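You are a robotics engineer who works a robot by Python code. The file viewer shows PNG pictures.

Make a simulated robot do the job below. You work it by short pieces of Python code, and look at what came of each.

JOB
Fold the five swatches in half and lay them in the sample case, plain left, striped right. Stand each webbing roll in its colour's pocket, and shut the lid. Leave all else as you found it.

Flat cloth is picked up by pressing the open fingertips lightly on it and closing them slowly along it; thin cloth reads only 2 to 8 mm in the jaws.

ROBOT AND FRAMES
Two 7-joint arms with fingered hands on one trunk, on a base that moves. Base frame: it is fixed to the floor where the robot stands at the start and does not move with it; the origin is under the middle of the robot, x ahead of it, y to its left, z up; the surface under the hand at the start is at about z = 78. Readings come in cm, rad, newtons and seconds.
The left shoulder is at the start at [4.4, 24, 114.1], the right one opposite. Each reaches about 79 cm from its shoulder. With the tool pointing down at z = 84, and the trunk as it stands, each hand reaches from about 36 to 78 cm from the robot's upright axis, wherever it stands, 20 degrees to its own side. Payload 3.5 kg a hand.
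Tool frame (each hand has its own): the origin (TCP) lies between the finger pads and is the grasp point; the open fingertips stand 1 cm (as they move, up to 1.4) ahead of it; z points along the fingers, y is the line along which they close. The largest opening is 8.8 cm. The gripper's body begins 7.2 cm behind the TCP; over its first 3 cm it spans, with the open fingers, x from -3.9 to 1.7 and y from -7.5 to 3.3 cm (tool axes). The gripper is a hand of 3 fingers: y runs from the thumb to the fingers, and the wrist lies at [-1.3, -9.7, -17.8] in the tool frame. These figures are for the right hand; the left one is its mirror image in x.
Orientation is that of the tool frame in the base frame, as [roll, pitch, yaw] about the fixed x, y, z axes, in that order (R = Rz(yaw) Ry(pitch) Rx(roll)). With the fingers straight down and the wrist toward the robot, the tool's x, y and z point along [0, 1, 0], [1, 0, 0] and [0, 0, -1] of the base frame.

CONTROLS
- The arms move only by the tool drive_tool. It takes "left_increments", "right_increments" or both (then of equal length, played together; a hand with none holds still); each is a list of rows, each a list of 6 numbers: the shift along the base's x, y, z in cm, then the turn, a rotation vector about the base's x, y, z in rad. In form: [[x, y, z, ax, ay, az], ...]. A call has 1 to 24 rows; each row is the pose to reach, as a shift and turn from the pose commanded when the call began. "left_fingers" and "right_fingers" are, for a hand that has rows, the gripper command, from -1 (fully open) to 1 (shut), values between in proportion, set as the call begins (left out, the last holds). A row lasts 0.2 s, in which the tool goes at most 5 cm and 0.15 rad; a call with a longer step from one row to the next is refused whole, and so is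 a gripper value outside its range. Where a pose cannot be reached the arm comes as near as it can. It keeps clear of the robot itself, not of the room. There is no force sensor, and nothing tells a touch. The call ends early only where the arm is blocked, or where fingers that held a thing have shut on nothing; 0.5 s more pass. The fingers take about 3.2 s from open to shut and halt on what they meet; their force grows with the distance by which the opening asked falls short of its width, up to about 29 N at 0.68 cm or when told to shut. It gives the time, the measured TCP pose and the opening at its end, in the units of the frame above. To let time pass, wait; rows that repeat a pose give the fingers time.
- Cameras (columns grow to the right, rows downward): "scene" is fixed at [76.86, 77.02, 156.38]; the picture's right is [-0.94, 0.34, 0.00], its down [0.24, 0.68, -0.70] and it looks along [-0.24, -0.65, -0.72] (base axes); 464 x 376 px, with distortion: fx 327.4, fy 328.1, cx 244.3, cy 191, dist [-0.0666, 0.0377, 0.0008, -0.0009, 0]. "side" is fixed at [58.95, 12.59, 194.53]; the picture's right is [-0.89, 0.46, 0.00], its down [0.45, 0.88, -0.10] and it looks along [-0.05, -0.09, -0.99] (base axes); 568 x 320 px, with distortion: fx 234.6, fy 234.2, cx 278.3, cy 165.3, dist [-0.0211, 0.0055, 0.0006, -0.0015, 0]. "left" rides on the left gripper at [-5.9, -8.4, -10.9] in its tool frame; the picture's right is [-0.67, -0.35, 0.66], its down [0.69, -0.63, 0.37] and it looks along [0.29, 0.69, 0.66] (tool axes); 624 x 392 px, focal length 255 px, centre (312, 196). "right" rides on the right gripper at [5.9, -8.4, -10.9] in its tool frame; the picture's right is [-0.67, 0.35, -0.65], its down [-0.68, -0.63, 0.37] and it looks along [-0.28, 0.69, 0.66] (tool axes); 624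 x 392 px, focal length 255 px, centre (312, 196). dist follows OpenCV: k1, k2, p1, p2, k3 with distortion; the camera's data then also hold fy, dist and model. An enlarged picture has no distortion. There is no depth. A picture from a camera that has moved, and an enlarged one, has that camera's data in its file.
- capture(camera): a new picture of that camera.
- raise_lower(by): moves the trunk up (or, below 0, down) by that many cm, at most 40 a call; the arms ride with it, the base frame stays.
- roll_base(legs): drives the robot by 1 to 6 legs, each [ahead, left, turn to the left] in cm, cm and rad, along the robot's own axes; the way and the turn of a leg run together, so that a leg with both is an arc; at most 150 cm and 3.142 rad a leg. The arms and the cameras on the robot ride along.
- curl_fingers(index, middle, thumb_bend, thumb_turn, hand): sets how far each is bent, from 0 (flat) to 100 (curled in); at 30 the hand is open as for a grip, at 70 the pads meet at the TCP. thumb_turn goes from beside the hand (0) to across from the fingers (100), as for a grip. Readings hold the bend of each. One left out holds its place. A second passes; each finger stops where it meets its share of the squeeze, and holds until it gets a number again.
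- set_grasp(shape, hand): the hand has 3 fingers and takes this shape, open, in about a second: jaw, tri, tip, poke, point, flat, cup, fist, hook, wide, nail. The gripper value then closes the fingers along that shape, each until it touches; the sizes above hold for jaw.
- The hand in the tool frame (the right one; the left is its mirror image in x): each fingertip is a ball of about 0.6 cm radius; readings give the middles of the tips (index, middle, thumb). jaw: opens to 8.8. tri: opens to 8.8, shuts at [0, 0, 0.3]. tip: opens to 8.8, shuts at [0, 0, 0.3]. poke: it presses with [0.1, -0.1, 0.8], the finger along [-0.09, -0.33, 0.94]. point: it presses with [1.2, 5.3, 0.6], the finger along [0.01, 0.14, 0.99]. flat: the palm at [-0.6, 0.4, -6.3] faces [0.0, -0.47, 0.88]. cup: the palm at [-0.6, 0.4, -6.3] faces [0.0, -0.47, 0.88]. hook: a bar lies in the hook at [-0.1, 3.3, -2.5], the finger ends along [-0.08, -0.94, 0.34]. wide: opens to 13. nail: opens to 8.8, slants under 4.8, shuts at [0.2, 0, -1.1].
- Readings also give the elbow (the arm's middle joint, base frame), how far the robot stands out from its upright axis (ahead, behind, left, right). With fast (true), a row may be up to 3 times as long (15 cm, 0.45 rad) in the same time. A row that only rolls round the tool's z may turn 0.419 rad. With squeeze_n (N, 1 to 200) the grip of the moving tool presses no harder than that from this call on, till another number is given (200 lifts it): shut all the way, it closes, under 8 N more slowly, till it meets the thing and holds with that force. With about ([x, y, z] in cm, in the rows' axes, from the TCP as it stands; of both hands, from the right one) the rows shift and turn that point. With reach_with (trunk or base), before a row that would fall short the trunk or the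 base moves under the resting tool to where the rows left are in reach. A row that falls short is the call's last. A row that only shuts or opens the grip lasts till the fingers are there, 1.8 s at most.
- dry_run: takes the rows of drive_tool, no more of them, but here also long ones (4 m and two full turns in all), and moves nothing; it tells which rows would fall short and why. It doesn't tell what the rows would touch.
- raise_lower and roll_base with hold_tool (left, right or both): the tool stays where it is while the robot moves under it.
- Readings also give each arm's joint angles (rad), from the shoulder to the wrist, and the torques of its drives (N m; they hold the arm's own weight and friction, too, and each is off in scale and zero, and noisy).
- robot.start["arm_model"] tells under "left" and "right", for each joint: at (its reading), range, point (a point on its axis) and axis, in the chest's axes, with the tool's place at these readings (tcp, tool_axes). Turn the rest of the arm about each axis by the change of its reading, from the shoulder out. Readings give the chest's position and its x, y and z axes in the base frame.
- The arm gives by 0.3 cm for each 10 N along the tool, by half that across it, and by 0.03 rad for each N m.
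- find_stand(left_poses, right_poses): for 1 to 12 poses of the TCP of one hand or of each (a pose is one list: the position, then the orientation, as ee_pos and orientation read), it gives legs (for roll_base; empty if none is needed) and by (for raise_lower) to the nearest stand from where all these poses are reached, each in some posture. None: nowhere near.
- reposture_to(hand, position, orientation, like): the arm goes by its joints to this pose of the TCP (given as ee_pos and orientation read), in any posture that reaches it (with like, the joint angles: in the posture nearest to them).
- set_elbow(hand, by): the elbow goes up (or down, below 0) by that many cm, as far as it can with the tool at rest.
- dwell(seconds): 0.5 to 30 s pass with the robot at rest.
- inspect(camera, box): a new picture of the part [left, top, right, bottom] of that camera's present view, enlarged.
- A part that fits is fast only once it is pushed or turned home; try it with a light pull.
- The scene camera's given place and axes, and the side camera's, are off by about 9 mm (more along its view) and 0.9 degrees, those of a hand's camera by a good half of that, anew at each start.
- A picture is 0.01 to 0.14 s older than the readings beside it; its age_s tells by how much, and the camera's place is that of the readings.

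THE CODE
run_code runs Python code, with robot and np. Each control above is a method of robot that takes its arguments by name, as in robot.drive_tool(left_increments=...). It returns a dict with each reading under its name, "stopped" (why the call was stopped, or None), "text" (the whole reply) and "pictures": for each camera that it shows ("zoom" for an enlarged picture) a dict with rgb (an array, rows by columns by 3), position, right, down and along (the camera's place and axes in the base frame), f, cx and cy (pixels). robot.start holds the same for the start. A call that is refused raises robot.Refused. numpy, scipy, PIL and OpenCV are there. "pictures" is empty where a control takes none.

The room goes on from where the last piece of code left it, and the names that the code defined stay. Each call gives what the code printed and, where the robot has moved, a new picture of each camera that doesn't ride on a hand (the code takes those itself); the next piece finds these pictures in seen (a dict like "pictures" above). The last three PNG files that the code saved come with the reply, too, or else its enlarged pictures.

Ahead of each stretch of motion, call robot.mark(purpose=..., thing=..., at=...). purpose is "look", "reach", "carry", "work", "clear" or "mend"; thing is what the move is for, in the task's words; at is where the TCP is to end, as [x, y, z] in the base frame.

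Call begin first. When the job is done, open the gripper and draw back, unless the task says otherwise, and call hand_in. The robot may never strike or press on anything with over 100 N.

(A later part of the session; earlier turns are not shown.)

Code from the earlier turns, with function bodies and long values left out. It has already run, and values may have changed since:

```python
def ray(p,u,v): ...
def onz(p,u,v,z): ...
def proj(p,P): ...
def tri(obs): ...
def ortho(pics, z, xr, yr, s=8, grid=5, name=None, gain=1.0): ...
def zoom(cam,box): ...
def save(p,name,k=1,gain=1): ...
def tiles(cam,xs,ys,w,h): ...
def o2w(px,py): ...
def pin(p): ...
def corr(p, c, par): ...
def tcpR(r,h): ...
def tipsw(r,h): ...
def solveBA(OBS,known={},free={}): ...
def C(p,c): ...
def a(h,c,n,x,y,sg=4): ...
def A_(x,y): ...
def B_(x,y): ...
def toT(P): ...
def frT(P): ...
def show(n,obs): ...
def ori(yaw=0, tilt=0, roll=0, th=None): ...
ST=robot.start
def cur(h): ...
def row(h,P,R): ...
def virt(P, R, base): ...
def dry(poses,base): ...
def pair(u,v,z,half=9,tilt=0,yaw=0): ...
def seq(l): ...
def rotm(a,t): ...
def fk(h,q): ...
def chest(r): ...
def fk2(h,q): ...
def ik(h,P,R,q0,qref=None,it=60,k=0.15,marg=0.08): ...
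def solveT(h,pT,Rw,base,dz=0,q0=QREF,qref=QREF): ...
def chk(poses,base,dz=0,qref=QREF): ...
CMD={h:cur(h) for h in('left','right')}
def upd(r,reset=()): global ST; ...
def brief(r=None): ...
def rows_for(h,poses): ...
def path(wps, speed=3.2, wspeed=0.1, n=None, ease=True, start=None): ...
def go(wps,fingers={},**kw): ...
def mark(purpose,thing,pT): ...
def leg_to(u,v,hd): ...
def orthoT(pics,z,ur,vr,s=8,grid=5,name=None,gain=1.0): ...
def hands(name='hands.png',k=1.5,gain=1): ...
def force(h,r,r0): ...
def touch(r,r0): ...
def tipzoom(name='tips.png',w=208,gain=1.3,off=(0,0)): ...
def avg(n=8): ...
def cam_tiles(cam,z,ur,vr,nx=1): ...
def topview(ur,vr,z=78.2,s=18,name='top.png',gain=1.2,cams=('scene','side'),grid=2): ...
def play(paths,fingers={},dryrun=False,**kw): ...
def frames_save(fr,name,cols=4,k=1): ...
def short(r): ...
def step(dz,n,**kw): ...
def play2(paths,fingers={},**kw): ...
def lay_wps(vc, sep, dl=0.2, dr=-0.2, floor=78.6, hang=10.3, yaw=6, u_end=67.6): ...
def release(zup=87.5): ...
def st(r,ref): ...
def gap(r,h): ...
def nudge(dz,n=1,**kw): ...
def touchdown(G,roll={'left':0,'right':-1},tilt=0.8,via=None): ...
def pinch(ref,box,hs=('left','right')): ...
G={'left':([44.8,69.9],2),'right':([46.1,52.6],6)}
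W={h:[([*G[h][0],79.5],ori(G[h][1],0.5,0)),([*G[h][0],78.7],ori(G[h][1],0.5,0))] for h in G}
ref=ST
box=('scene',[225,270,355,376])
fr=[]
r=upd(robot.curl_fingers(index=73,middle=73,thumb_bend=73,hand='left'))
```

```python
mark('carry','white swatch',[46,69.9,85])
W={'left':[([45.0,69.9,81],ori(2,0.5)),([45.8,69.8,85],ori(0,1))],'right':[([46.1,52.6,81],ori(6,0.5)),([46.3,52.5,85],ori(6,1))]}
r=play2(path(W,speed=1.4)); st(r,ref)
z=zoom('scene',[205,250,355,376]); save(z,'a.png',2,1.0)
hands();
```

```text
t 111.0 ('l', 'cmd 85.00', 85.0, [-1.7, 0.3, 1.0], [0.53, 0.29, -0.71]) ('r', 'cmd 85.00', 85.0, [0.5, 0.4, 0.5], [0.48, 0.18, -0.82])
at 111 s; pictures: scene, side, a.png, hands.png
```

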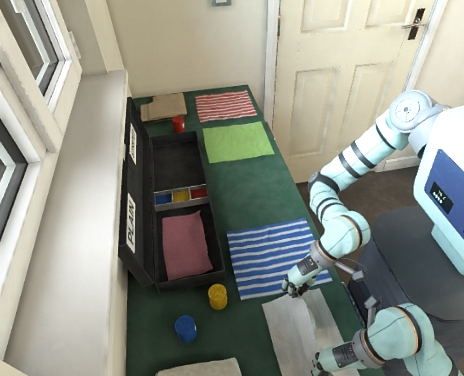

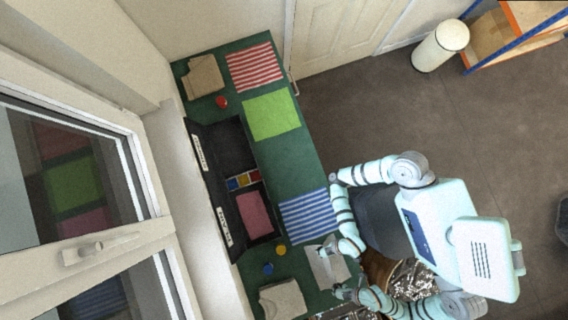

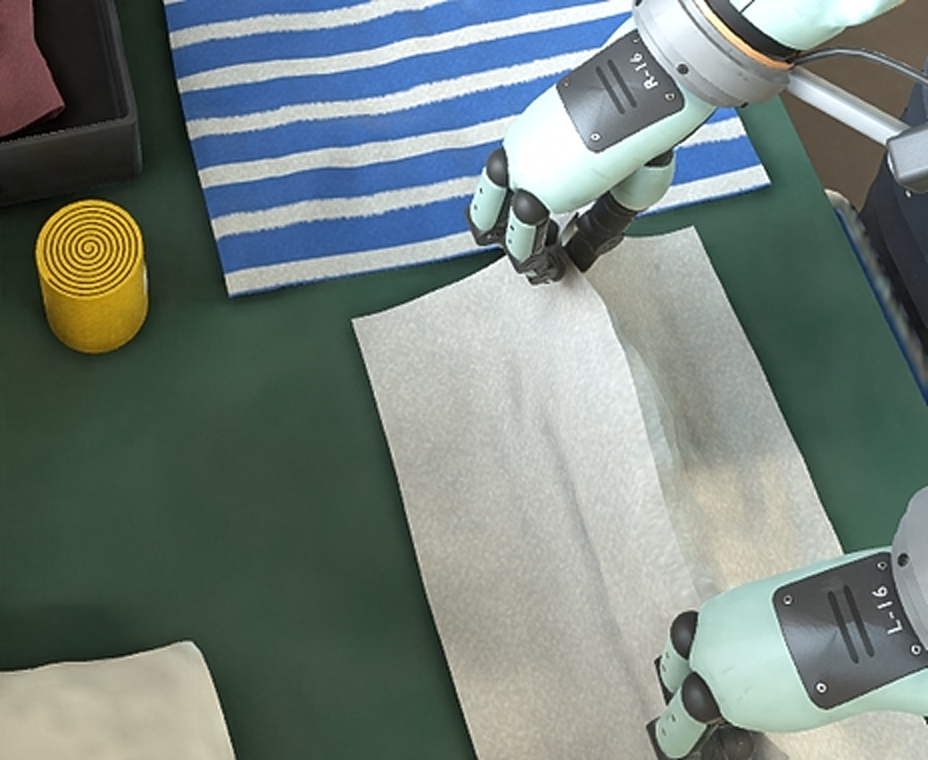

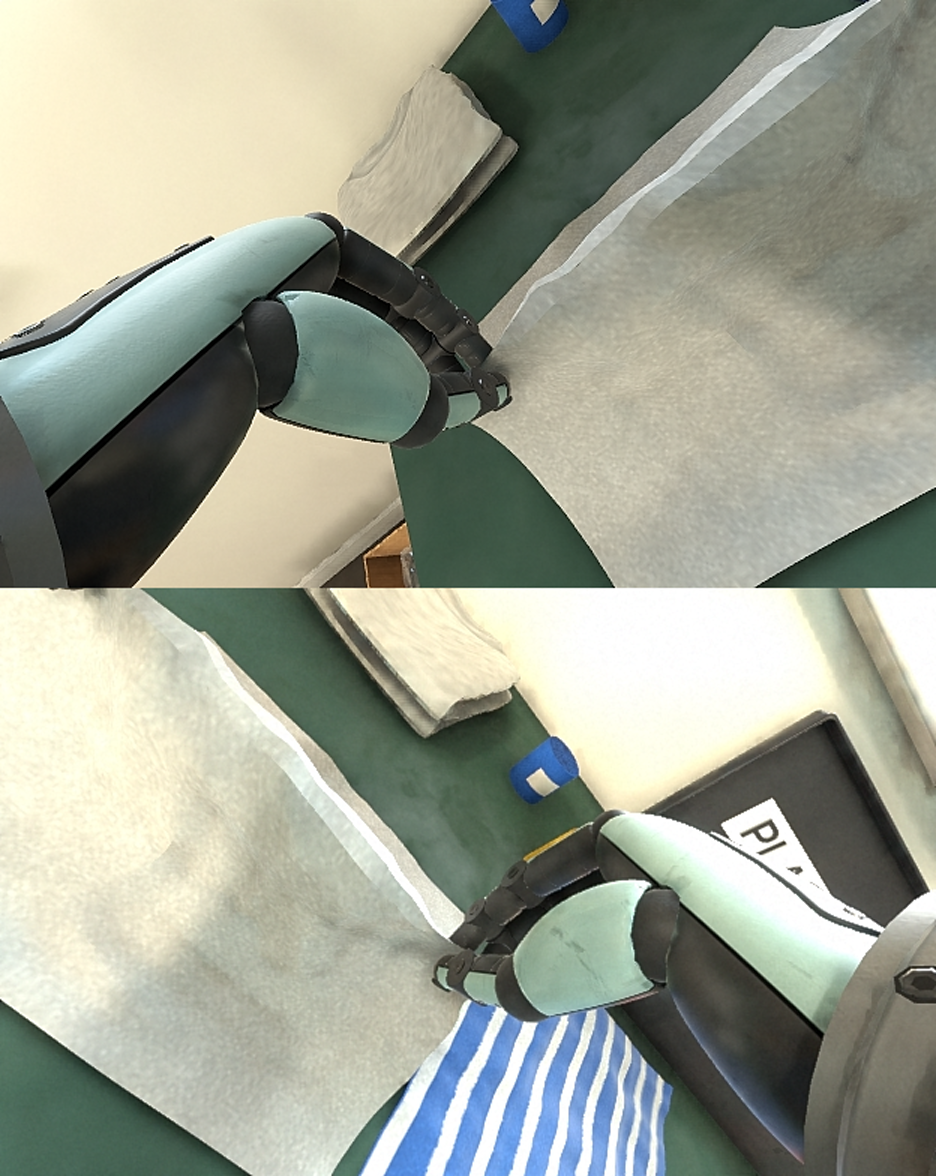

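```python
mark('carry','white swatch',[58,42,96.8])
W={'left':[([48.5,69.2,91.5],ori(-2,3)),([53,66,96],ori(-4,6)),([58,62.15,96.8],ori(-6,8))],
   'right':[([48.6,51.9,91.5],ori(6,3)),([53,48.7,96],ori(6,6)),([58,44.85,96.8],ori(6,8))]}
r=play2(path(W,speed=2.4)); 
z=zoom('scene',[165,200,335,338]); save(z,'a.png',2,1.0)
r=upd(robot.roll_base(legs=[leg_to(4.2,32,0)]),('left','right')); brief()
z=zoom('scene',[145,130,315,268]); save(z,'b.png',2,1.0)
hands();
```

```text
t 116.6 stopped None base [7.66, 31.7, -0.123] T [ 3.683 32.404] chest z 114.15
  l T [58.033 41.844 96.8  ] dev [0. 0. 0.] rdev [0. 0. 0.] w 0.0 elb [33. 63. 95.]
    q [0.887, 0.41, -0.412, 2.004, 1.075, -2.211, 1.459] tips [[-0.51, 0.53, 0.2], [0.87, 0.29, 0.04], [-0.17, -0.71, 0.29]]
  r T [58.085 24.437 96.8  ] dev [0. 0. 0.] rdev [0. 0. 0.] w 0.0 elb [35.  2. 96.]
    q [0.941, 0.408, -0.487, 1.969, 1.077, -2.182, 1.51] tips [[0.49, 0.48, 0.19], [-0.9, 0.12, -0.06], [0.29, -0.82, 0.32]]
at 117 s; pictures: scene, side, a.png, b.png, hands.png
```

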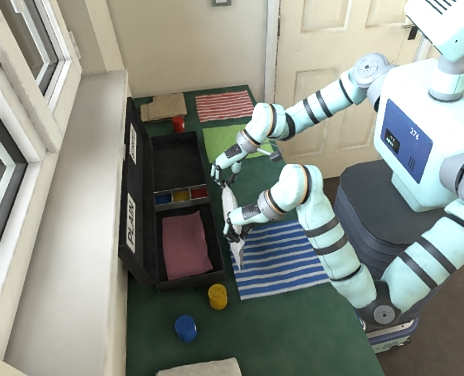

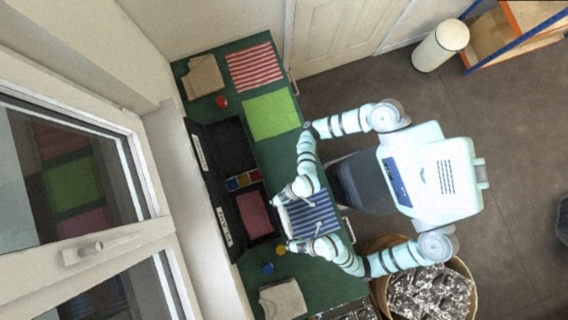

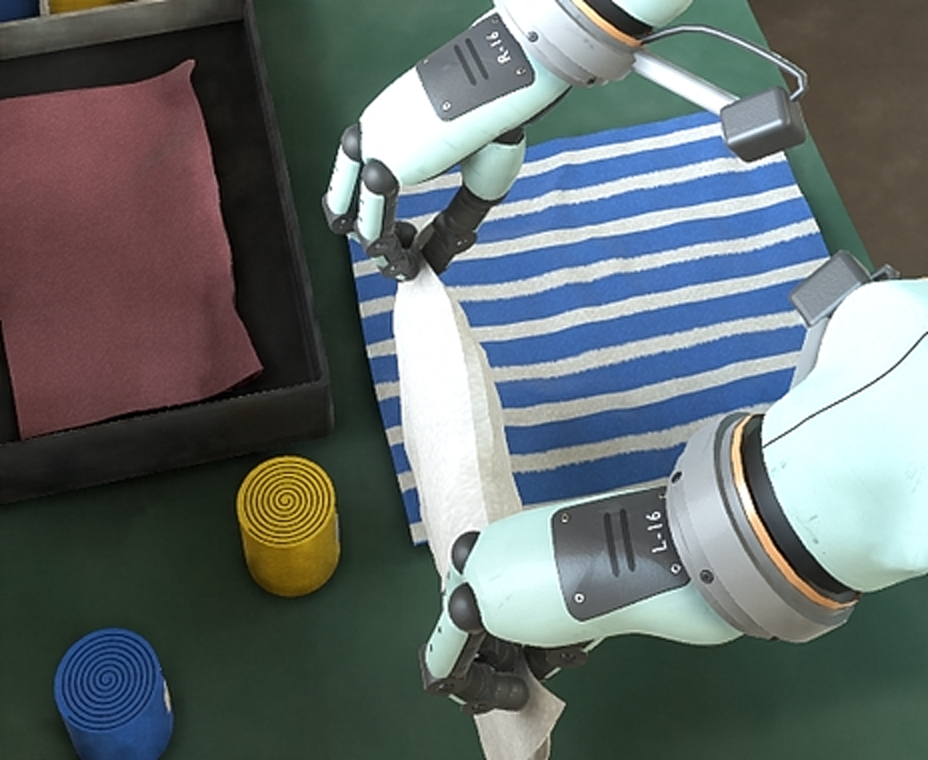

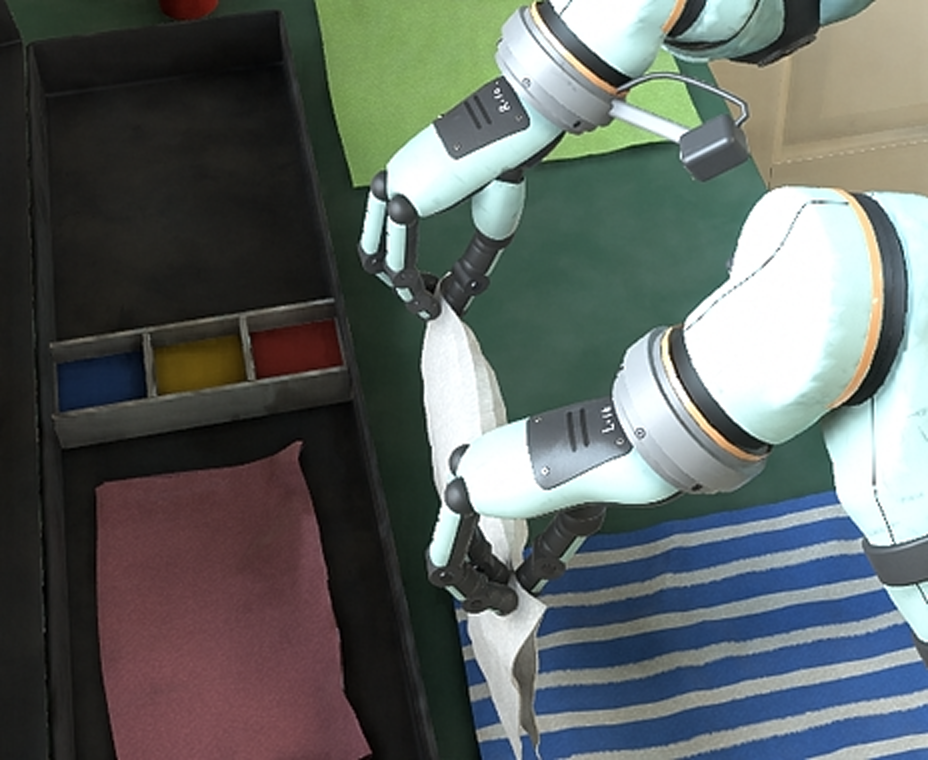

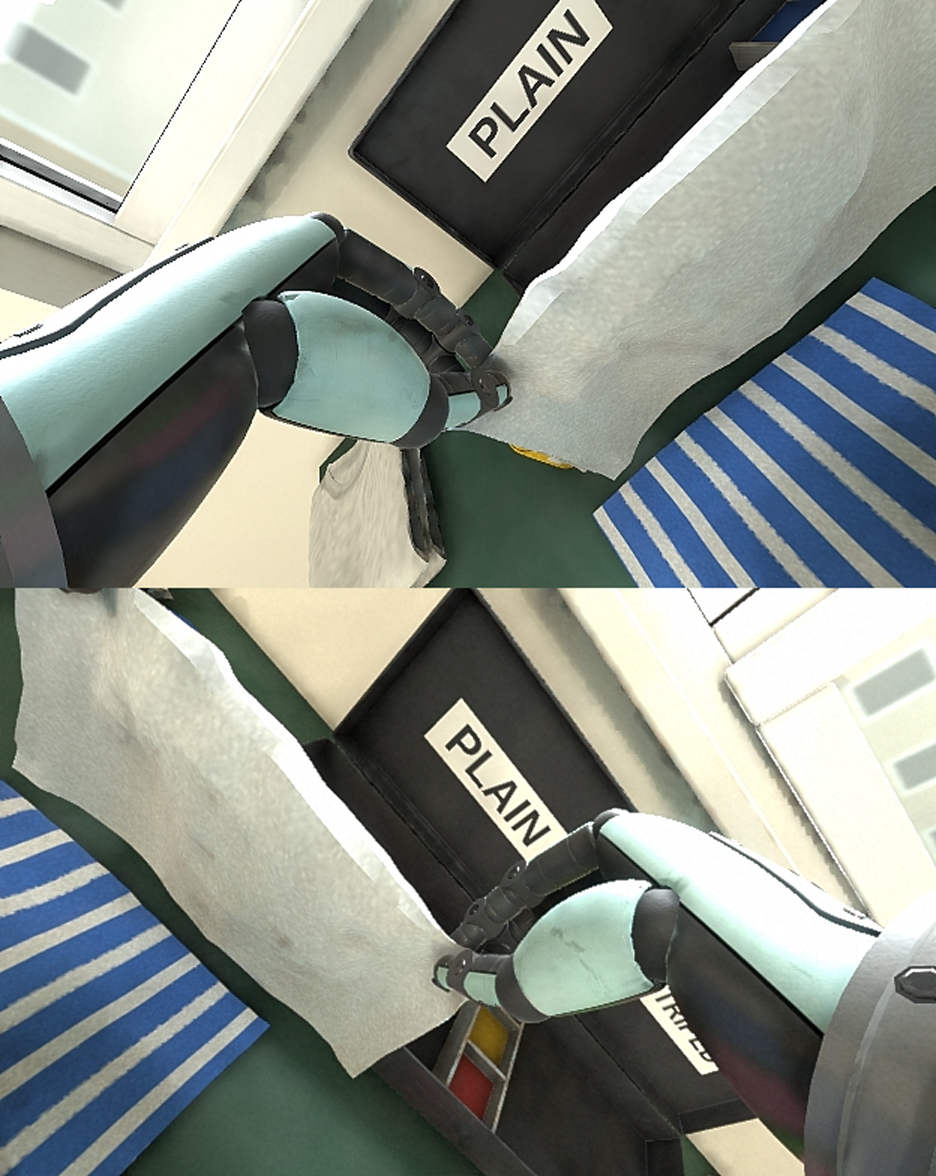

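```python
app,lay=lay_wps(27.7,17.35,dl=0,dr=0,floor=78.9,hang=10.9,u_end=67.0)
app[0]={h:([67,app[0][h][0][1]+1.5,96.8],app[0][h][1]) for h in app[0]}
print(play(seq(app+lay),dryrun=True)['text'][:100])
mark('carry','white swatch',[67,36.4,80.4])
r=play2(path(seq(app),speed=2.8))
za_=zoom('side',[195,165,305,250]); hands(name='h0.png')
r=play2(path(seq(lay),speed=1.5)); brief()
z=zoom('scene',[130,170,250,300]); save(z,'a.png',2,1.2)
topview((58,82),(10,45),z=79.2,s=20,cams=('side','right'),gain=1.1)
```

```text
every row is in reach
left fingertips at the last pose, as now bent (base frame): [[71.4, 27.3, 80.2
t 123.9 stopped None base [7.66, 31.71, -0.123] T [ 3.682 32.414] chest z 114.11
  l T [66.971 36.508 80.37 ] dev [-0.029  0.133 -0.03 ] rdev [-0.    -0.003  0.002] w 0.0 elb [35. 58. 95.]
    q [0.963, 0.271, -0.651, 1.271, 0.651, -1.417, 1.14] tips [[-0.51, 0.53, 0.2], [0.87, 0.29, 0.04], [-0.17, -0.71, 0.29]]
  r T [66.987 19.227 80.47 ] dev [-0.013  0.202  0.07 ] rdev [ 0.004 -0.005  0.   ] w 0.0 elb [33.  0. 95.]
    q [0.864, 0.443, -0.572, 1.4, 0.745, -1.384, 1.014] tips [[0.49, 0.48, 0.19], [-0.92, 0.17, -0.06], [0.29, -0.82, 0.32]]
at 124 s; pictures: scene, side, h0.png, a.png, top.png
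```

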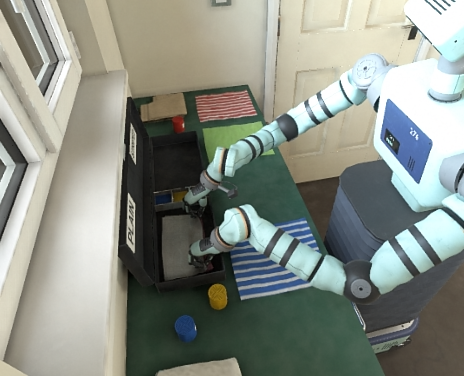

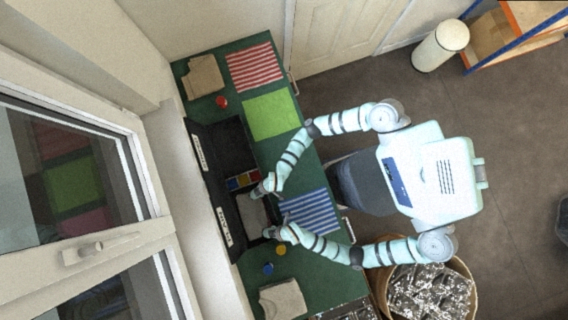

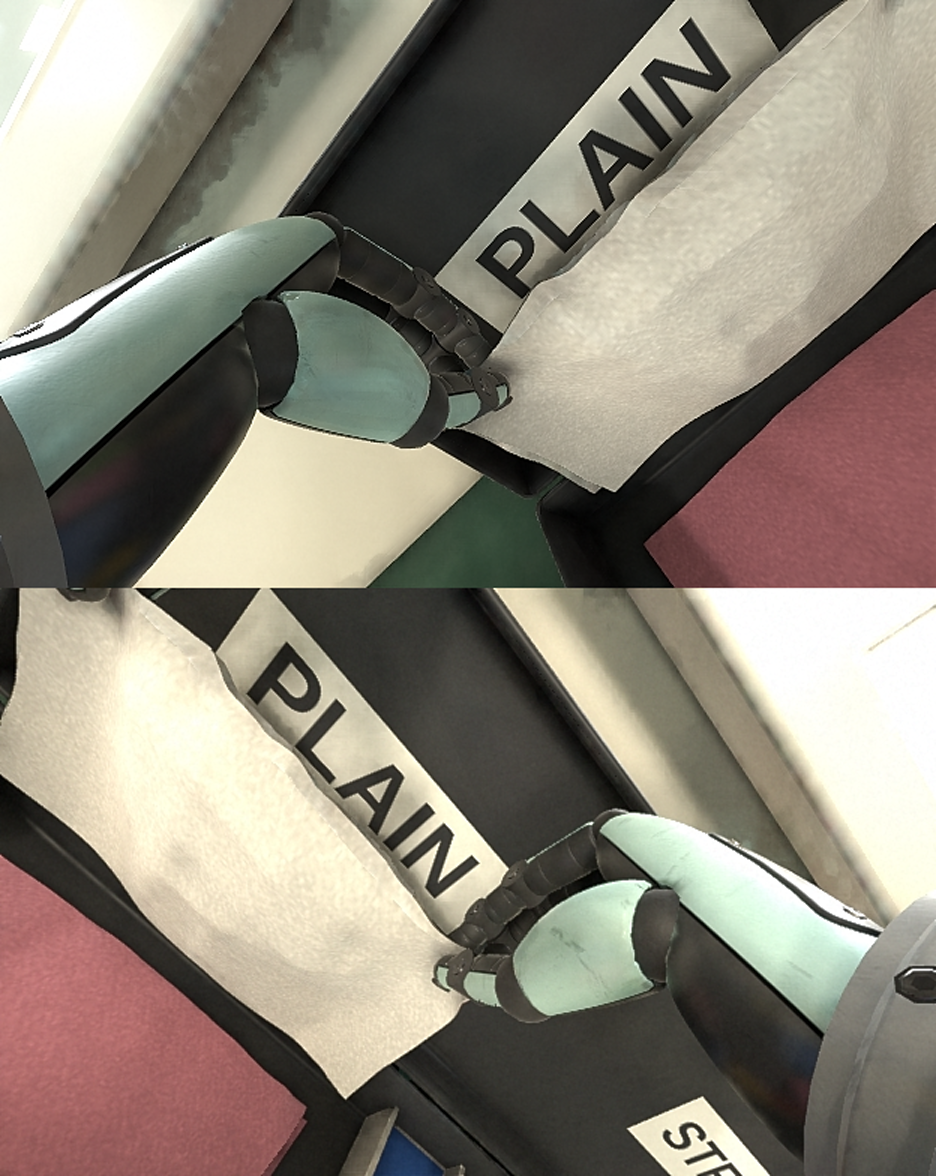

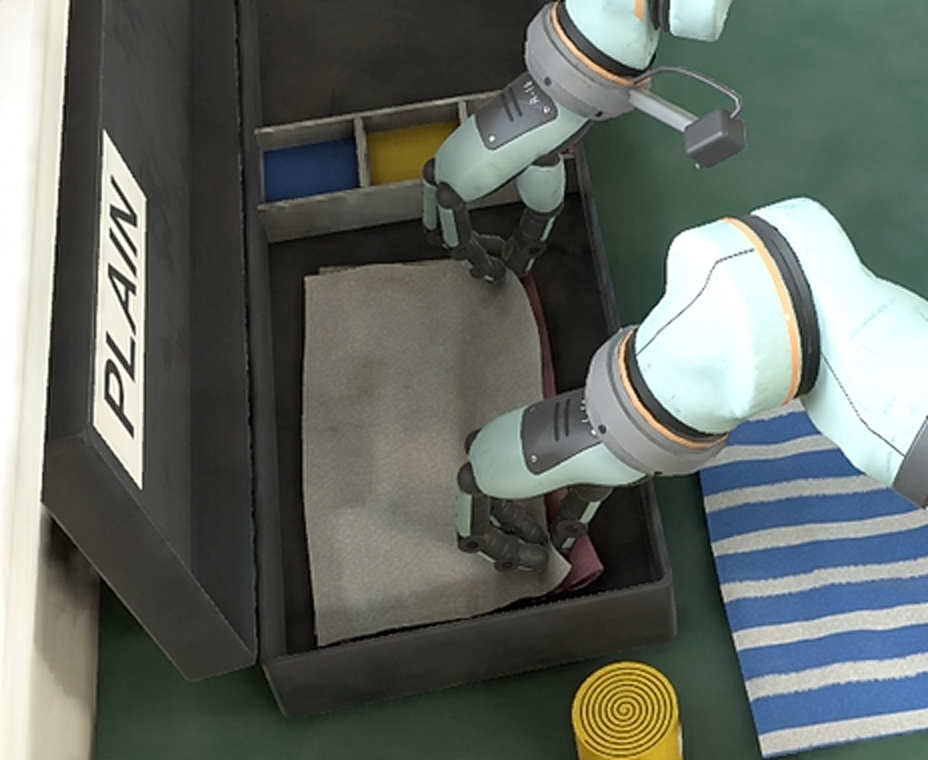

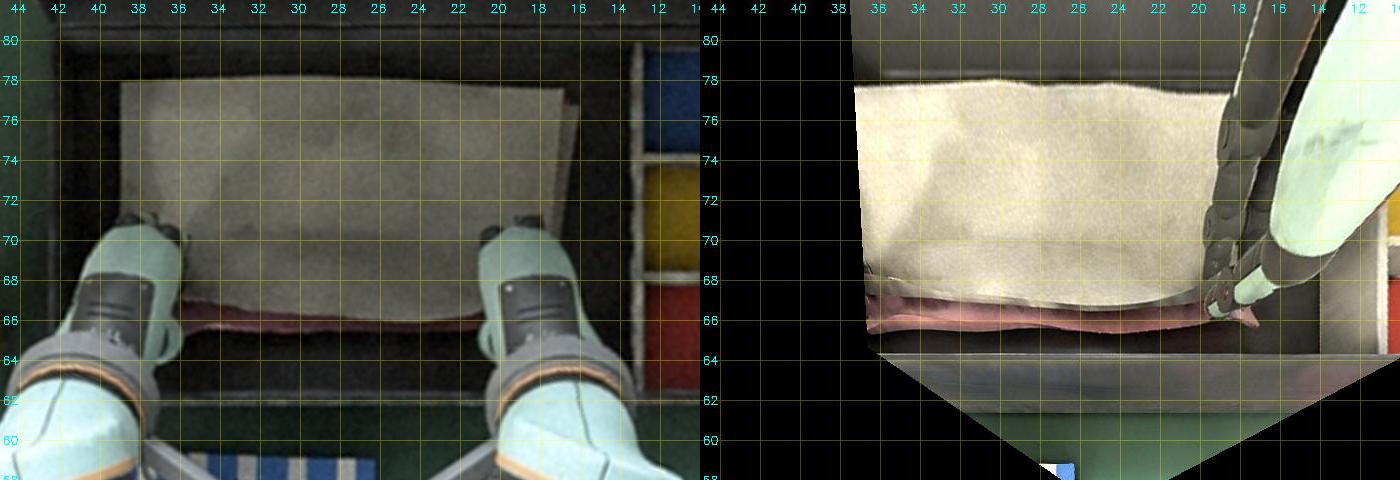

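```python
def release_curl(zup=86.5):
    for h in('right','left'): upd(robot.curl_fingers(index=60,middle=60,thumb_bend=62,hand=h))
    rows={}
    for h in CMD:
        p=toT(CMD[h][0]); R=CMD[h][1]
        rows[h]=[(p+d,R) for d in ([0,0,0.5],[-0.1,0,1.6],[-0.3,0,3.2],[-0.6,0,5.0],[-1.6,0,zup-p[2]])]
    return play2(rows)
mark('clear','white swatch',[65.4,36.4,86.5])
r=release_curl(); st(r,ref)
z=zoom('scene',[130,170,250,300]); save(z,'a.png',2,1.2)
topview((31,63),(22,52),s=20,cams=('side','scene'))
```

```text
t 127.3 ('l', 'cmd 86.50', 86.52, [0.4, 0.7, -8.3], [1.68, 1.62, -1.62]) ('r', 'cmd 86.50', 86.55, [0.7, 1.4, -5.4], [1.72, 1.72, -1.59])
at 127 s; pictures: scene, side, a.png, top.png
```

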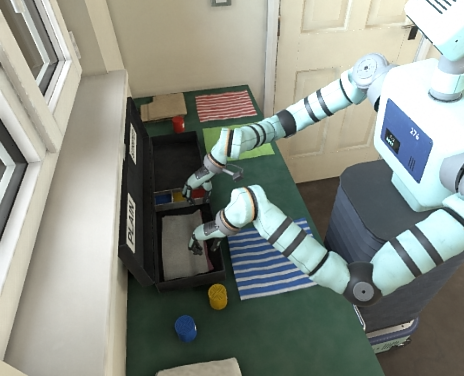

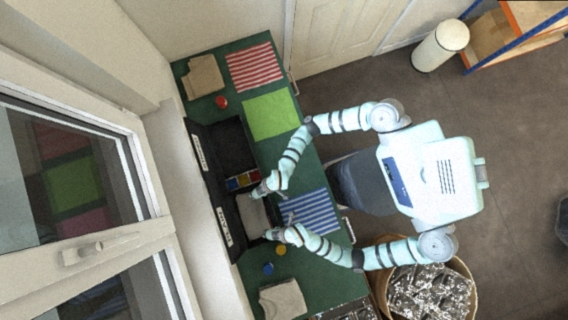

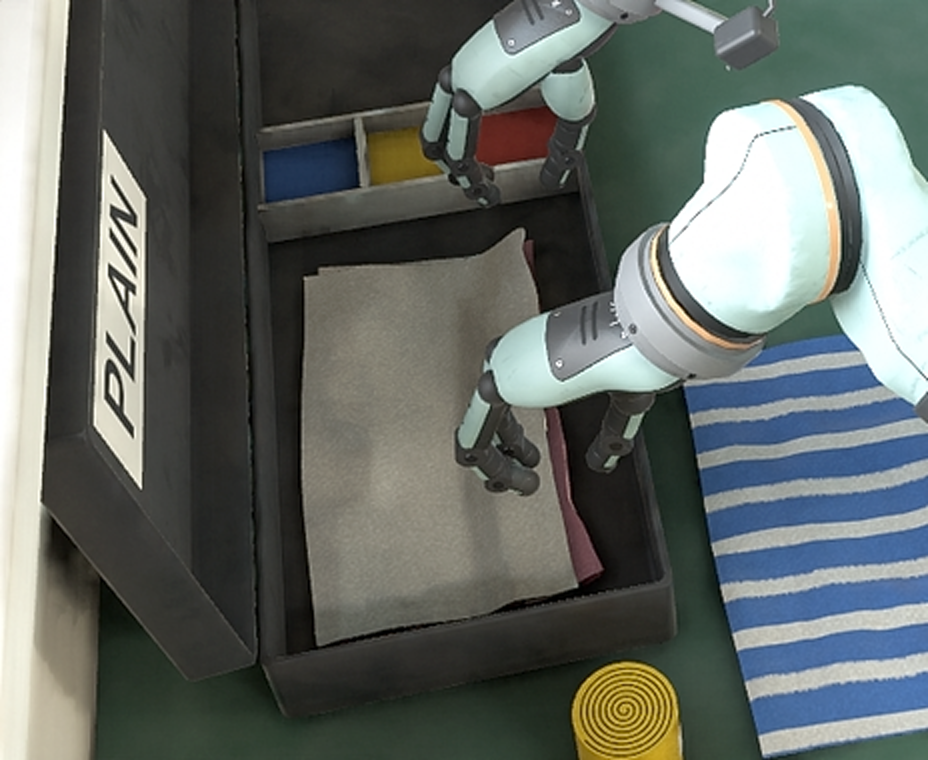

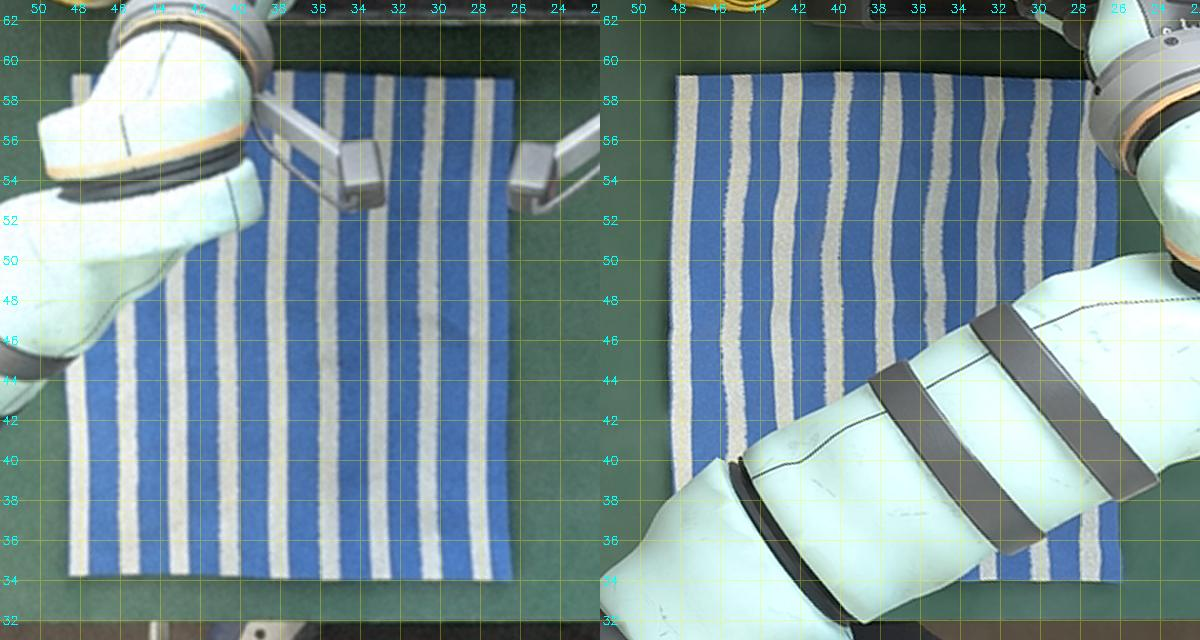

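```python
def curl(h,b,t=None):
    r=upd(robot.curl_fingers(index=b,middle=b,thumb_bend=b if t is None else t,hand=h)); return r
G={'left':([46.75,46.3],-3),'right':([46.55,28.8],3)}
mark('reach','blue striped swatch',[46.75,46.3,78.9])
W={h:[([57,toT(CMD[h][0])[1]+5.5,87],ori(G[h][1],2)),([48.2,G[h][0][1]-0.4,83.5],ori(G[h][1],0.7)),([*G[h][0],79.5],ori(G[h][1],0.7))] for h in G}
ref=play2(path(W,speed=2.4),{'left':-1,'right':-1},squeeze_n=200); st(ref,ref)
r=nudge({h:78.72-ref[h+'_ee_pos'][2] for h in G},2); st(r,ref)
mark('work','blue striped swatch',[46.75,46.3,78.9])
box=('scene',[215,200,345,305]); fr=[zoom(*box)['rgb']]
for h in('right','left'):
    r=curl(h,48); st(r,ref); fr.append(zoom(*box)['rgb'])
frames_save(fr,'movie.png',3)
tipzoom(w=312)
topview((31,63),(22,52),s=20,cams=('side','scene'))
```

```text
t 131.2 ('l', 'cmd 79.50', 79.55, [0.0, 0.0, 0.0], [4.95, 5.03, -4.97]) ('r', 'cmd 79.50', 79.51, [0.0, 0.0, 0.0], [4.89, 5.01, -4.99])
t 131.9 ('l', 'cmd 78.67', 78.87, [0.6, -0.2, 4.3], [4.95, 5.09, -4.97]) ('r', 'cmd 78.71', 78.93, [-1.9, -0.1, 4.7], [4.89, 5.01, -4.99])
t 133.2 ('l', 'cmd 78.67', 78.88, [0.3, -0.0, 4.7], [4.95, 4.95, -4.99]) ('r', 'cmd 78.71', 79.03, [-3.2, -1.0, 7.3], [3.04, 3.15, -3.82])
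t 134.5 ('l', 'cmd 78.67', 78.97, [-2.2, 0.7, 7.2], [3.06, 3.09, -3.78]) ('r', 'cmd 78.71', 79.03, [-2.7, -1.0, 6.0], [3.04, 3.15, -3.68])
at 134 s; pictures: scene, side, movie.png, tips.png, top.png
```

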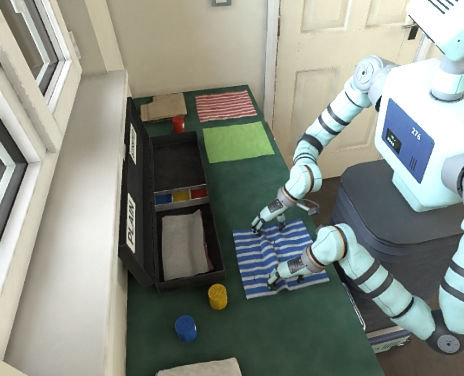

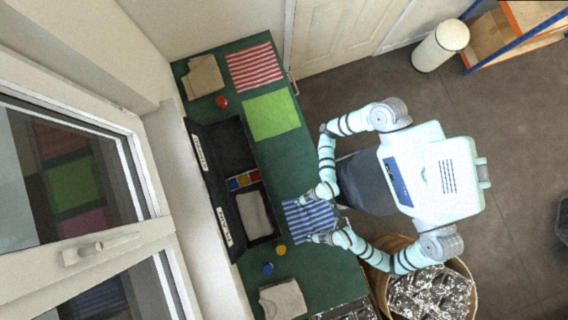

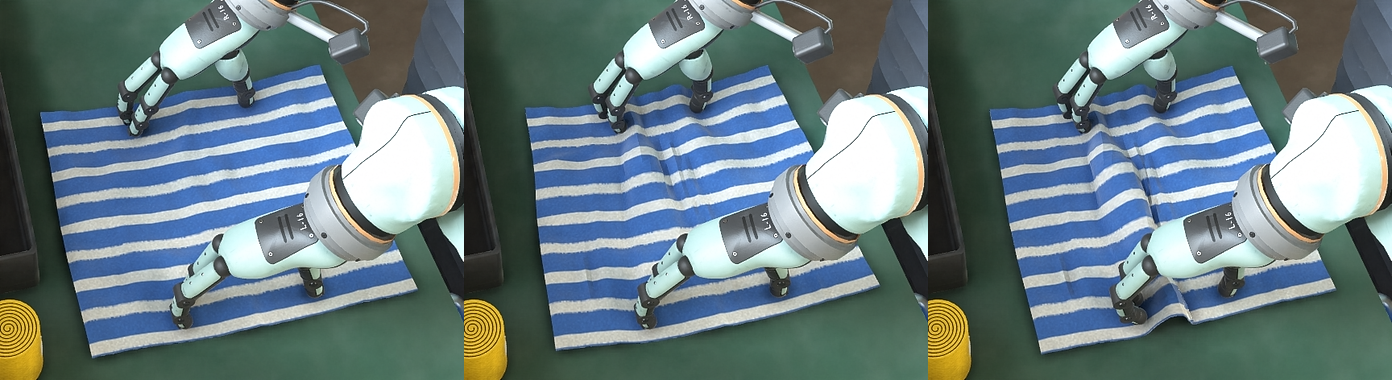

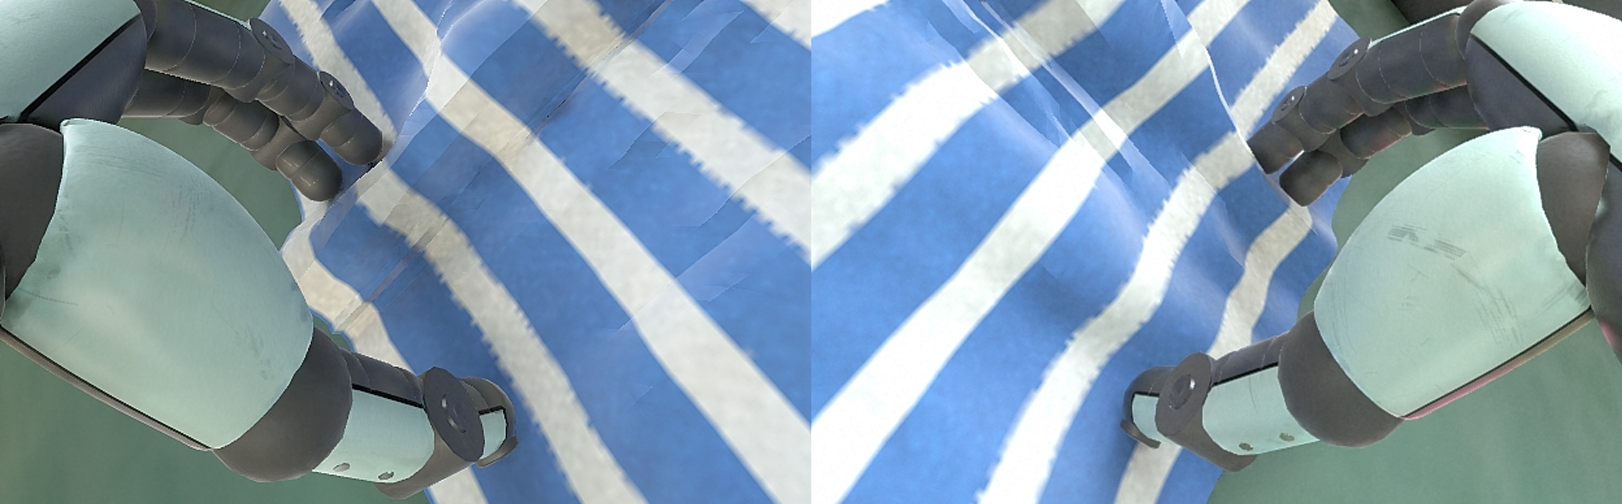

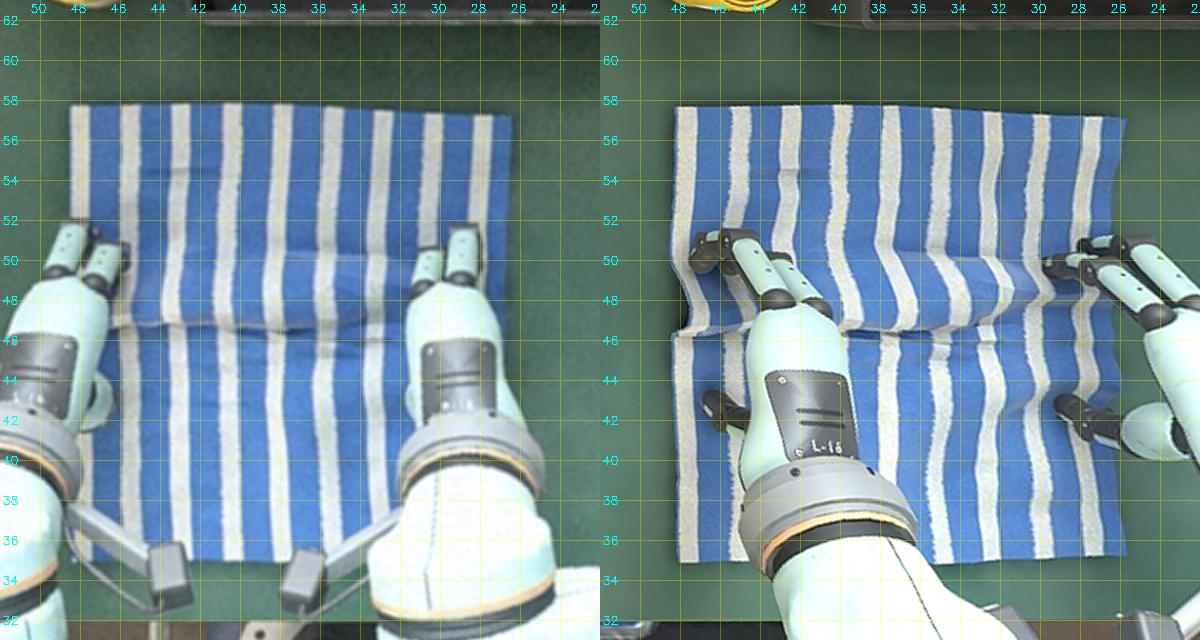

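```python
fr=[]
for h in('left','right'):
    r=curl(h,60,63); st(r,ref); fr.append(zoom(*box)['rgb'])
frames_save(fr,'movie.png',2,1.5)
tipzoom(w=312)
topview((31,63),(22,52),s=20,cams=('side','scene'))
```

```text
t 135.5 ('l', 'cmd 78.67', 79.09, [-8.3, 1.1, 11.8], [1.77, 1.77, -2.85]) ('r', 'cmd 78.71', 79.04, [-3.3, -0.7, 5.8], [3.04, 3.13, -3.68])
t 136.4 ('l', 'cmd 78.67', 79.09, [-7.1, 1.0, 9.9], [1.77, 1.77, -2.78]) ('r', 'cmd 78.71', 79.16, [-7.7, -1.3, 9.2], [1.67, 1.67, -2.59])
at 136 s; pictures: scene, side, movie.png, tips.png, top.png
```

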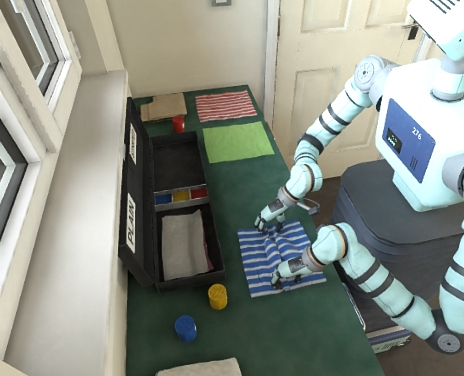

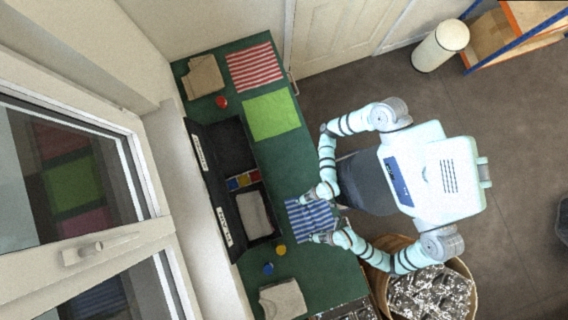

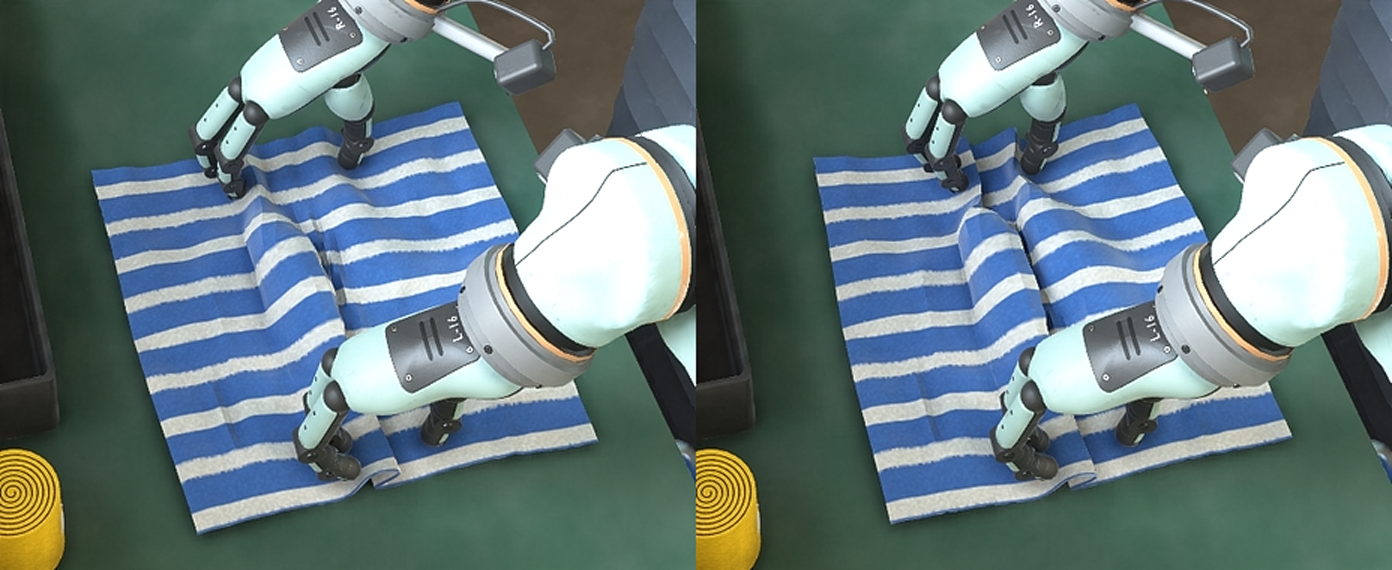

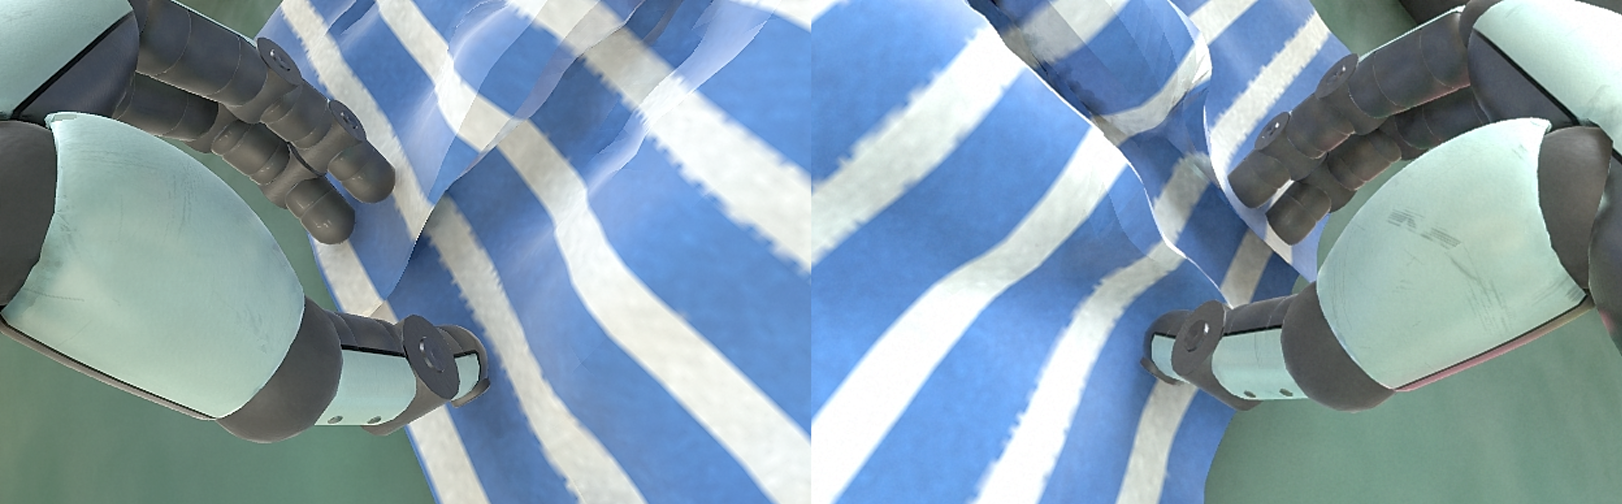

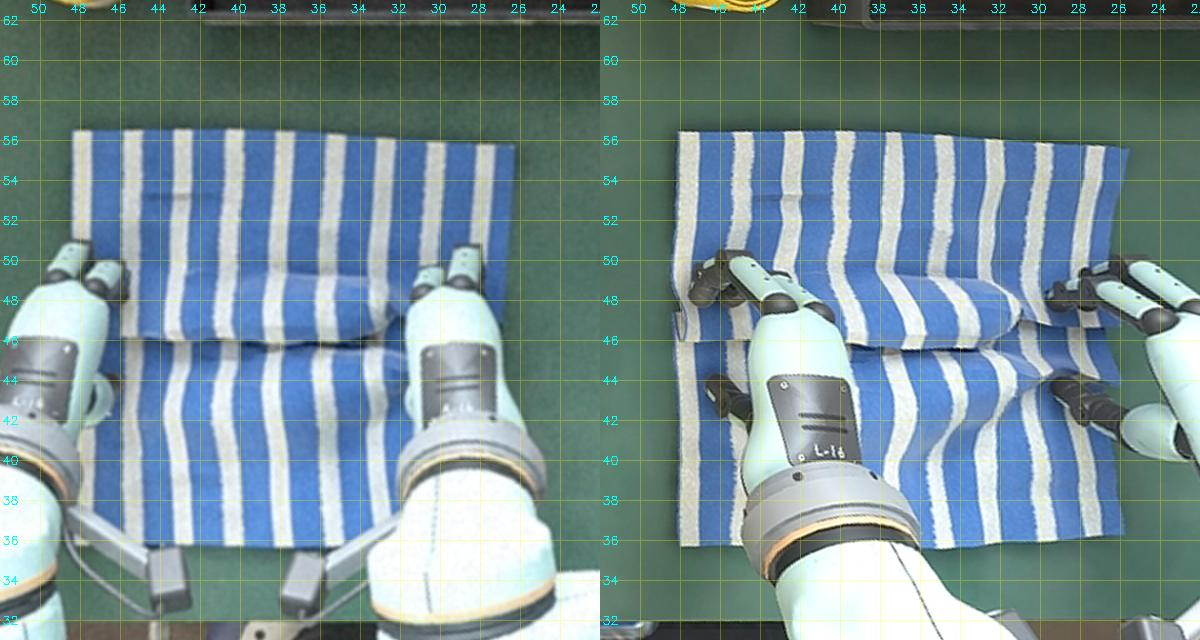

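```python
mark('mend','blue striped swatch',[46.75,46.3,79.8])
r=play2({h:[(toT(CMD[h][0])+[0,0,0.04],ori(G[h][1],1.6))] for h in G}); st(r,ref)
for h in('left','right'):
    r=curl(h,33,30); st(r,ref)
r=nudge({h:1.3 for h in G},2); st(r,ref)
z=zoom(*box); save(z,'a.png',2)
topview((31,63),(22,52),s=20,cams=('side','scene'))
```

```text
t 136.9 ('l', 'cmd 78.71', 79.12, [-5.9, 0.7, 9.0], [1.77, 1.77, -2.69]) ('r', 'cmd 78.75', 79.18, [-7.1, -0.8, 9.4], [1.67, 1.67, -2.59])
t 138.0 ('l', 'cmd 78.71', 78.94, [2.2, -0.6, 2.9], [4.5, 4.58, -4.82]) ('r', 'cmd 78.75', 79.17, [-8.3, -1.3, 11.0], [1.67, 1.67, -2.59])
t 139.4 ('l', 'cmd 78.71', 78.9, [0.6, -0.2, 3.5], [4.6, 4.68, -4.94]) ('r', 'cmd 78.75', 78.89, [-1.3, -0.4, 3.4], [4.64, 4.68, -5.38])
t 140.2 ('l', 'cmd 80.01', 80.02, [-0.6, 0.2, 0.2], [4.6, 4.68, -5.05]) ('r', 'cmd 80.05', 80.13, [-1.6, -0.7, 1.9], [4.64, 4.67, -5.04])
at 140 s; pictures: scene, side, a.png, top.png
```

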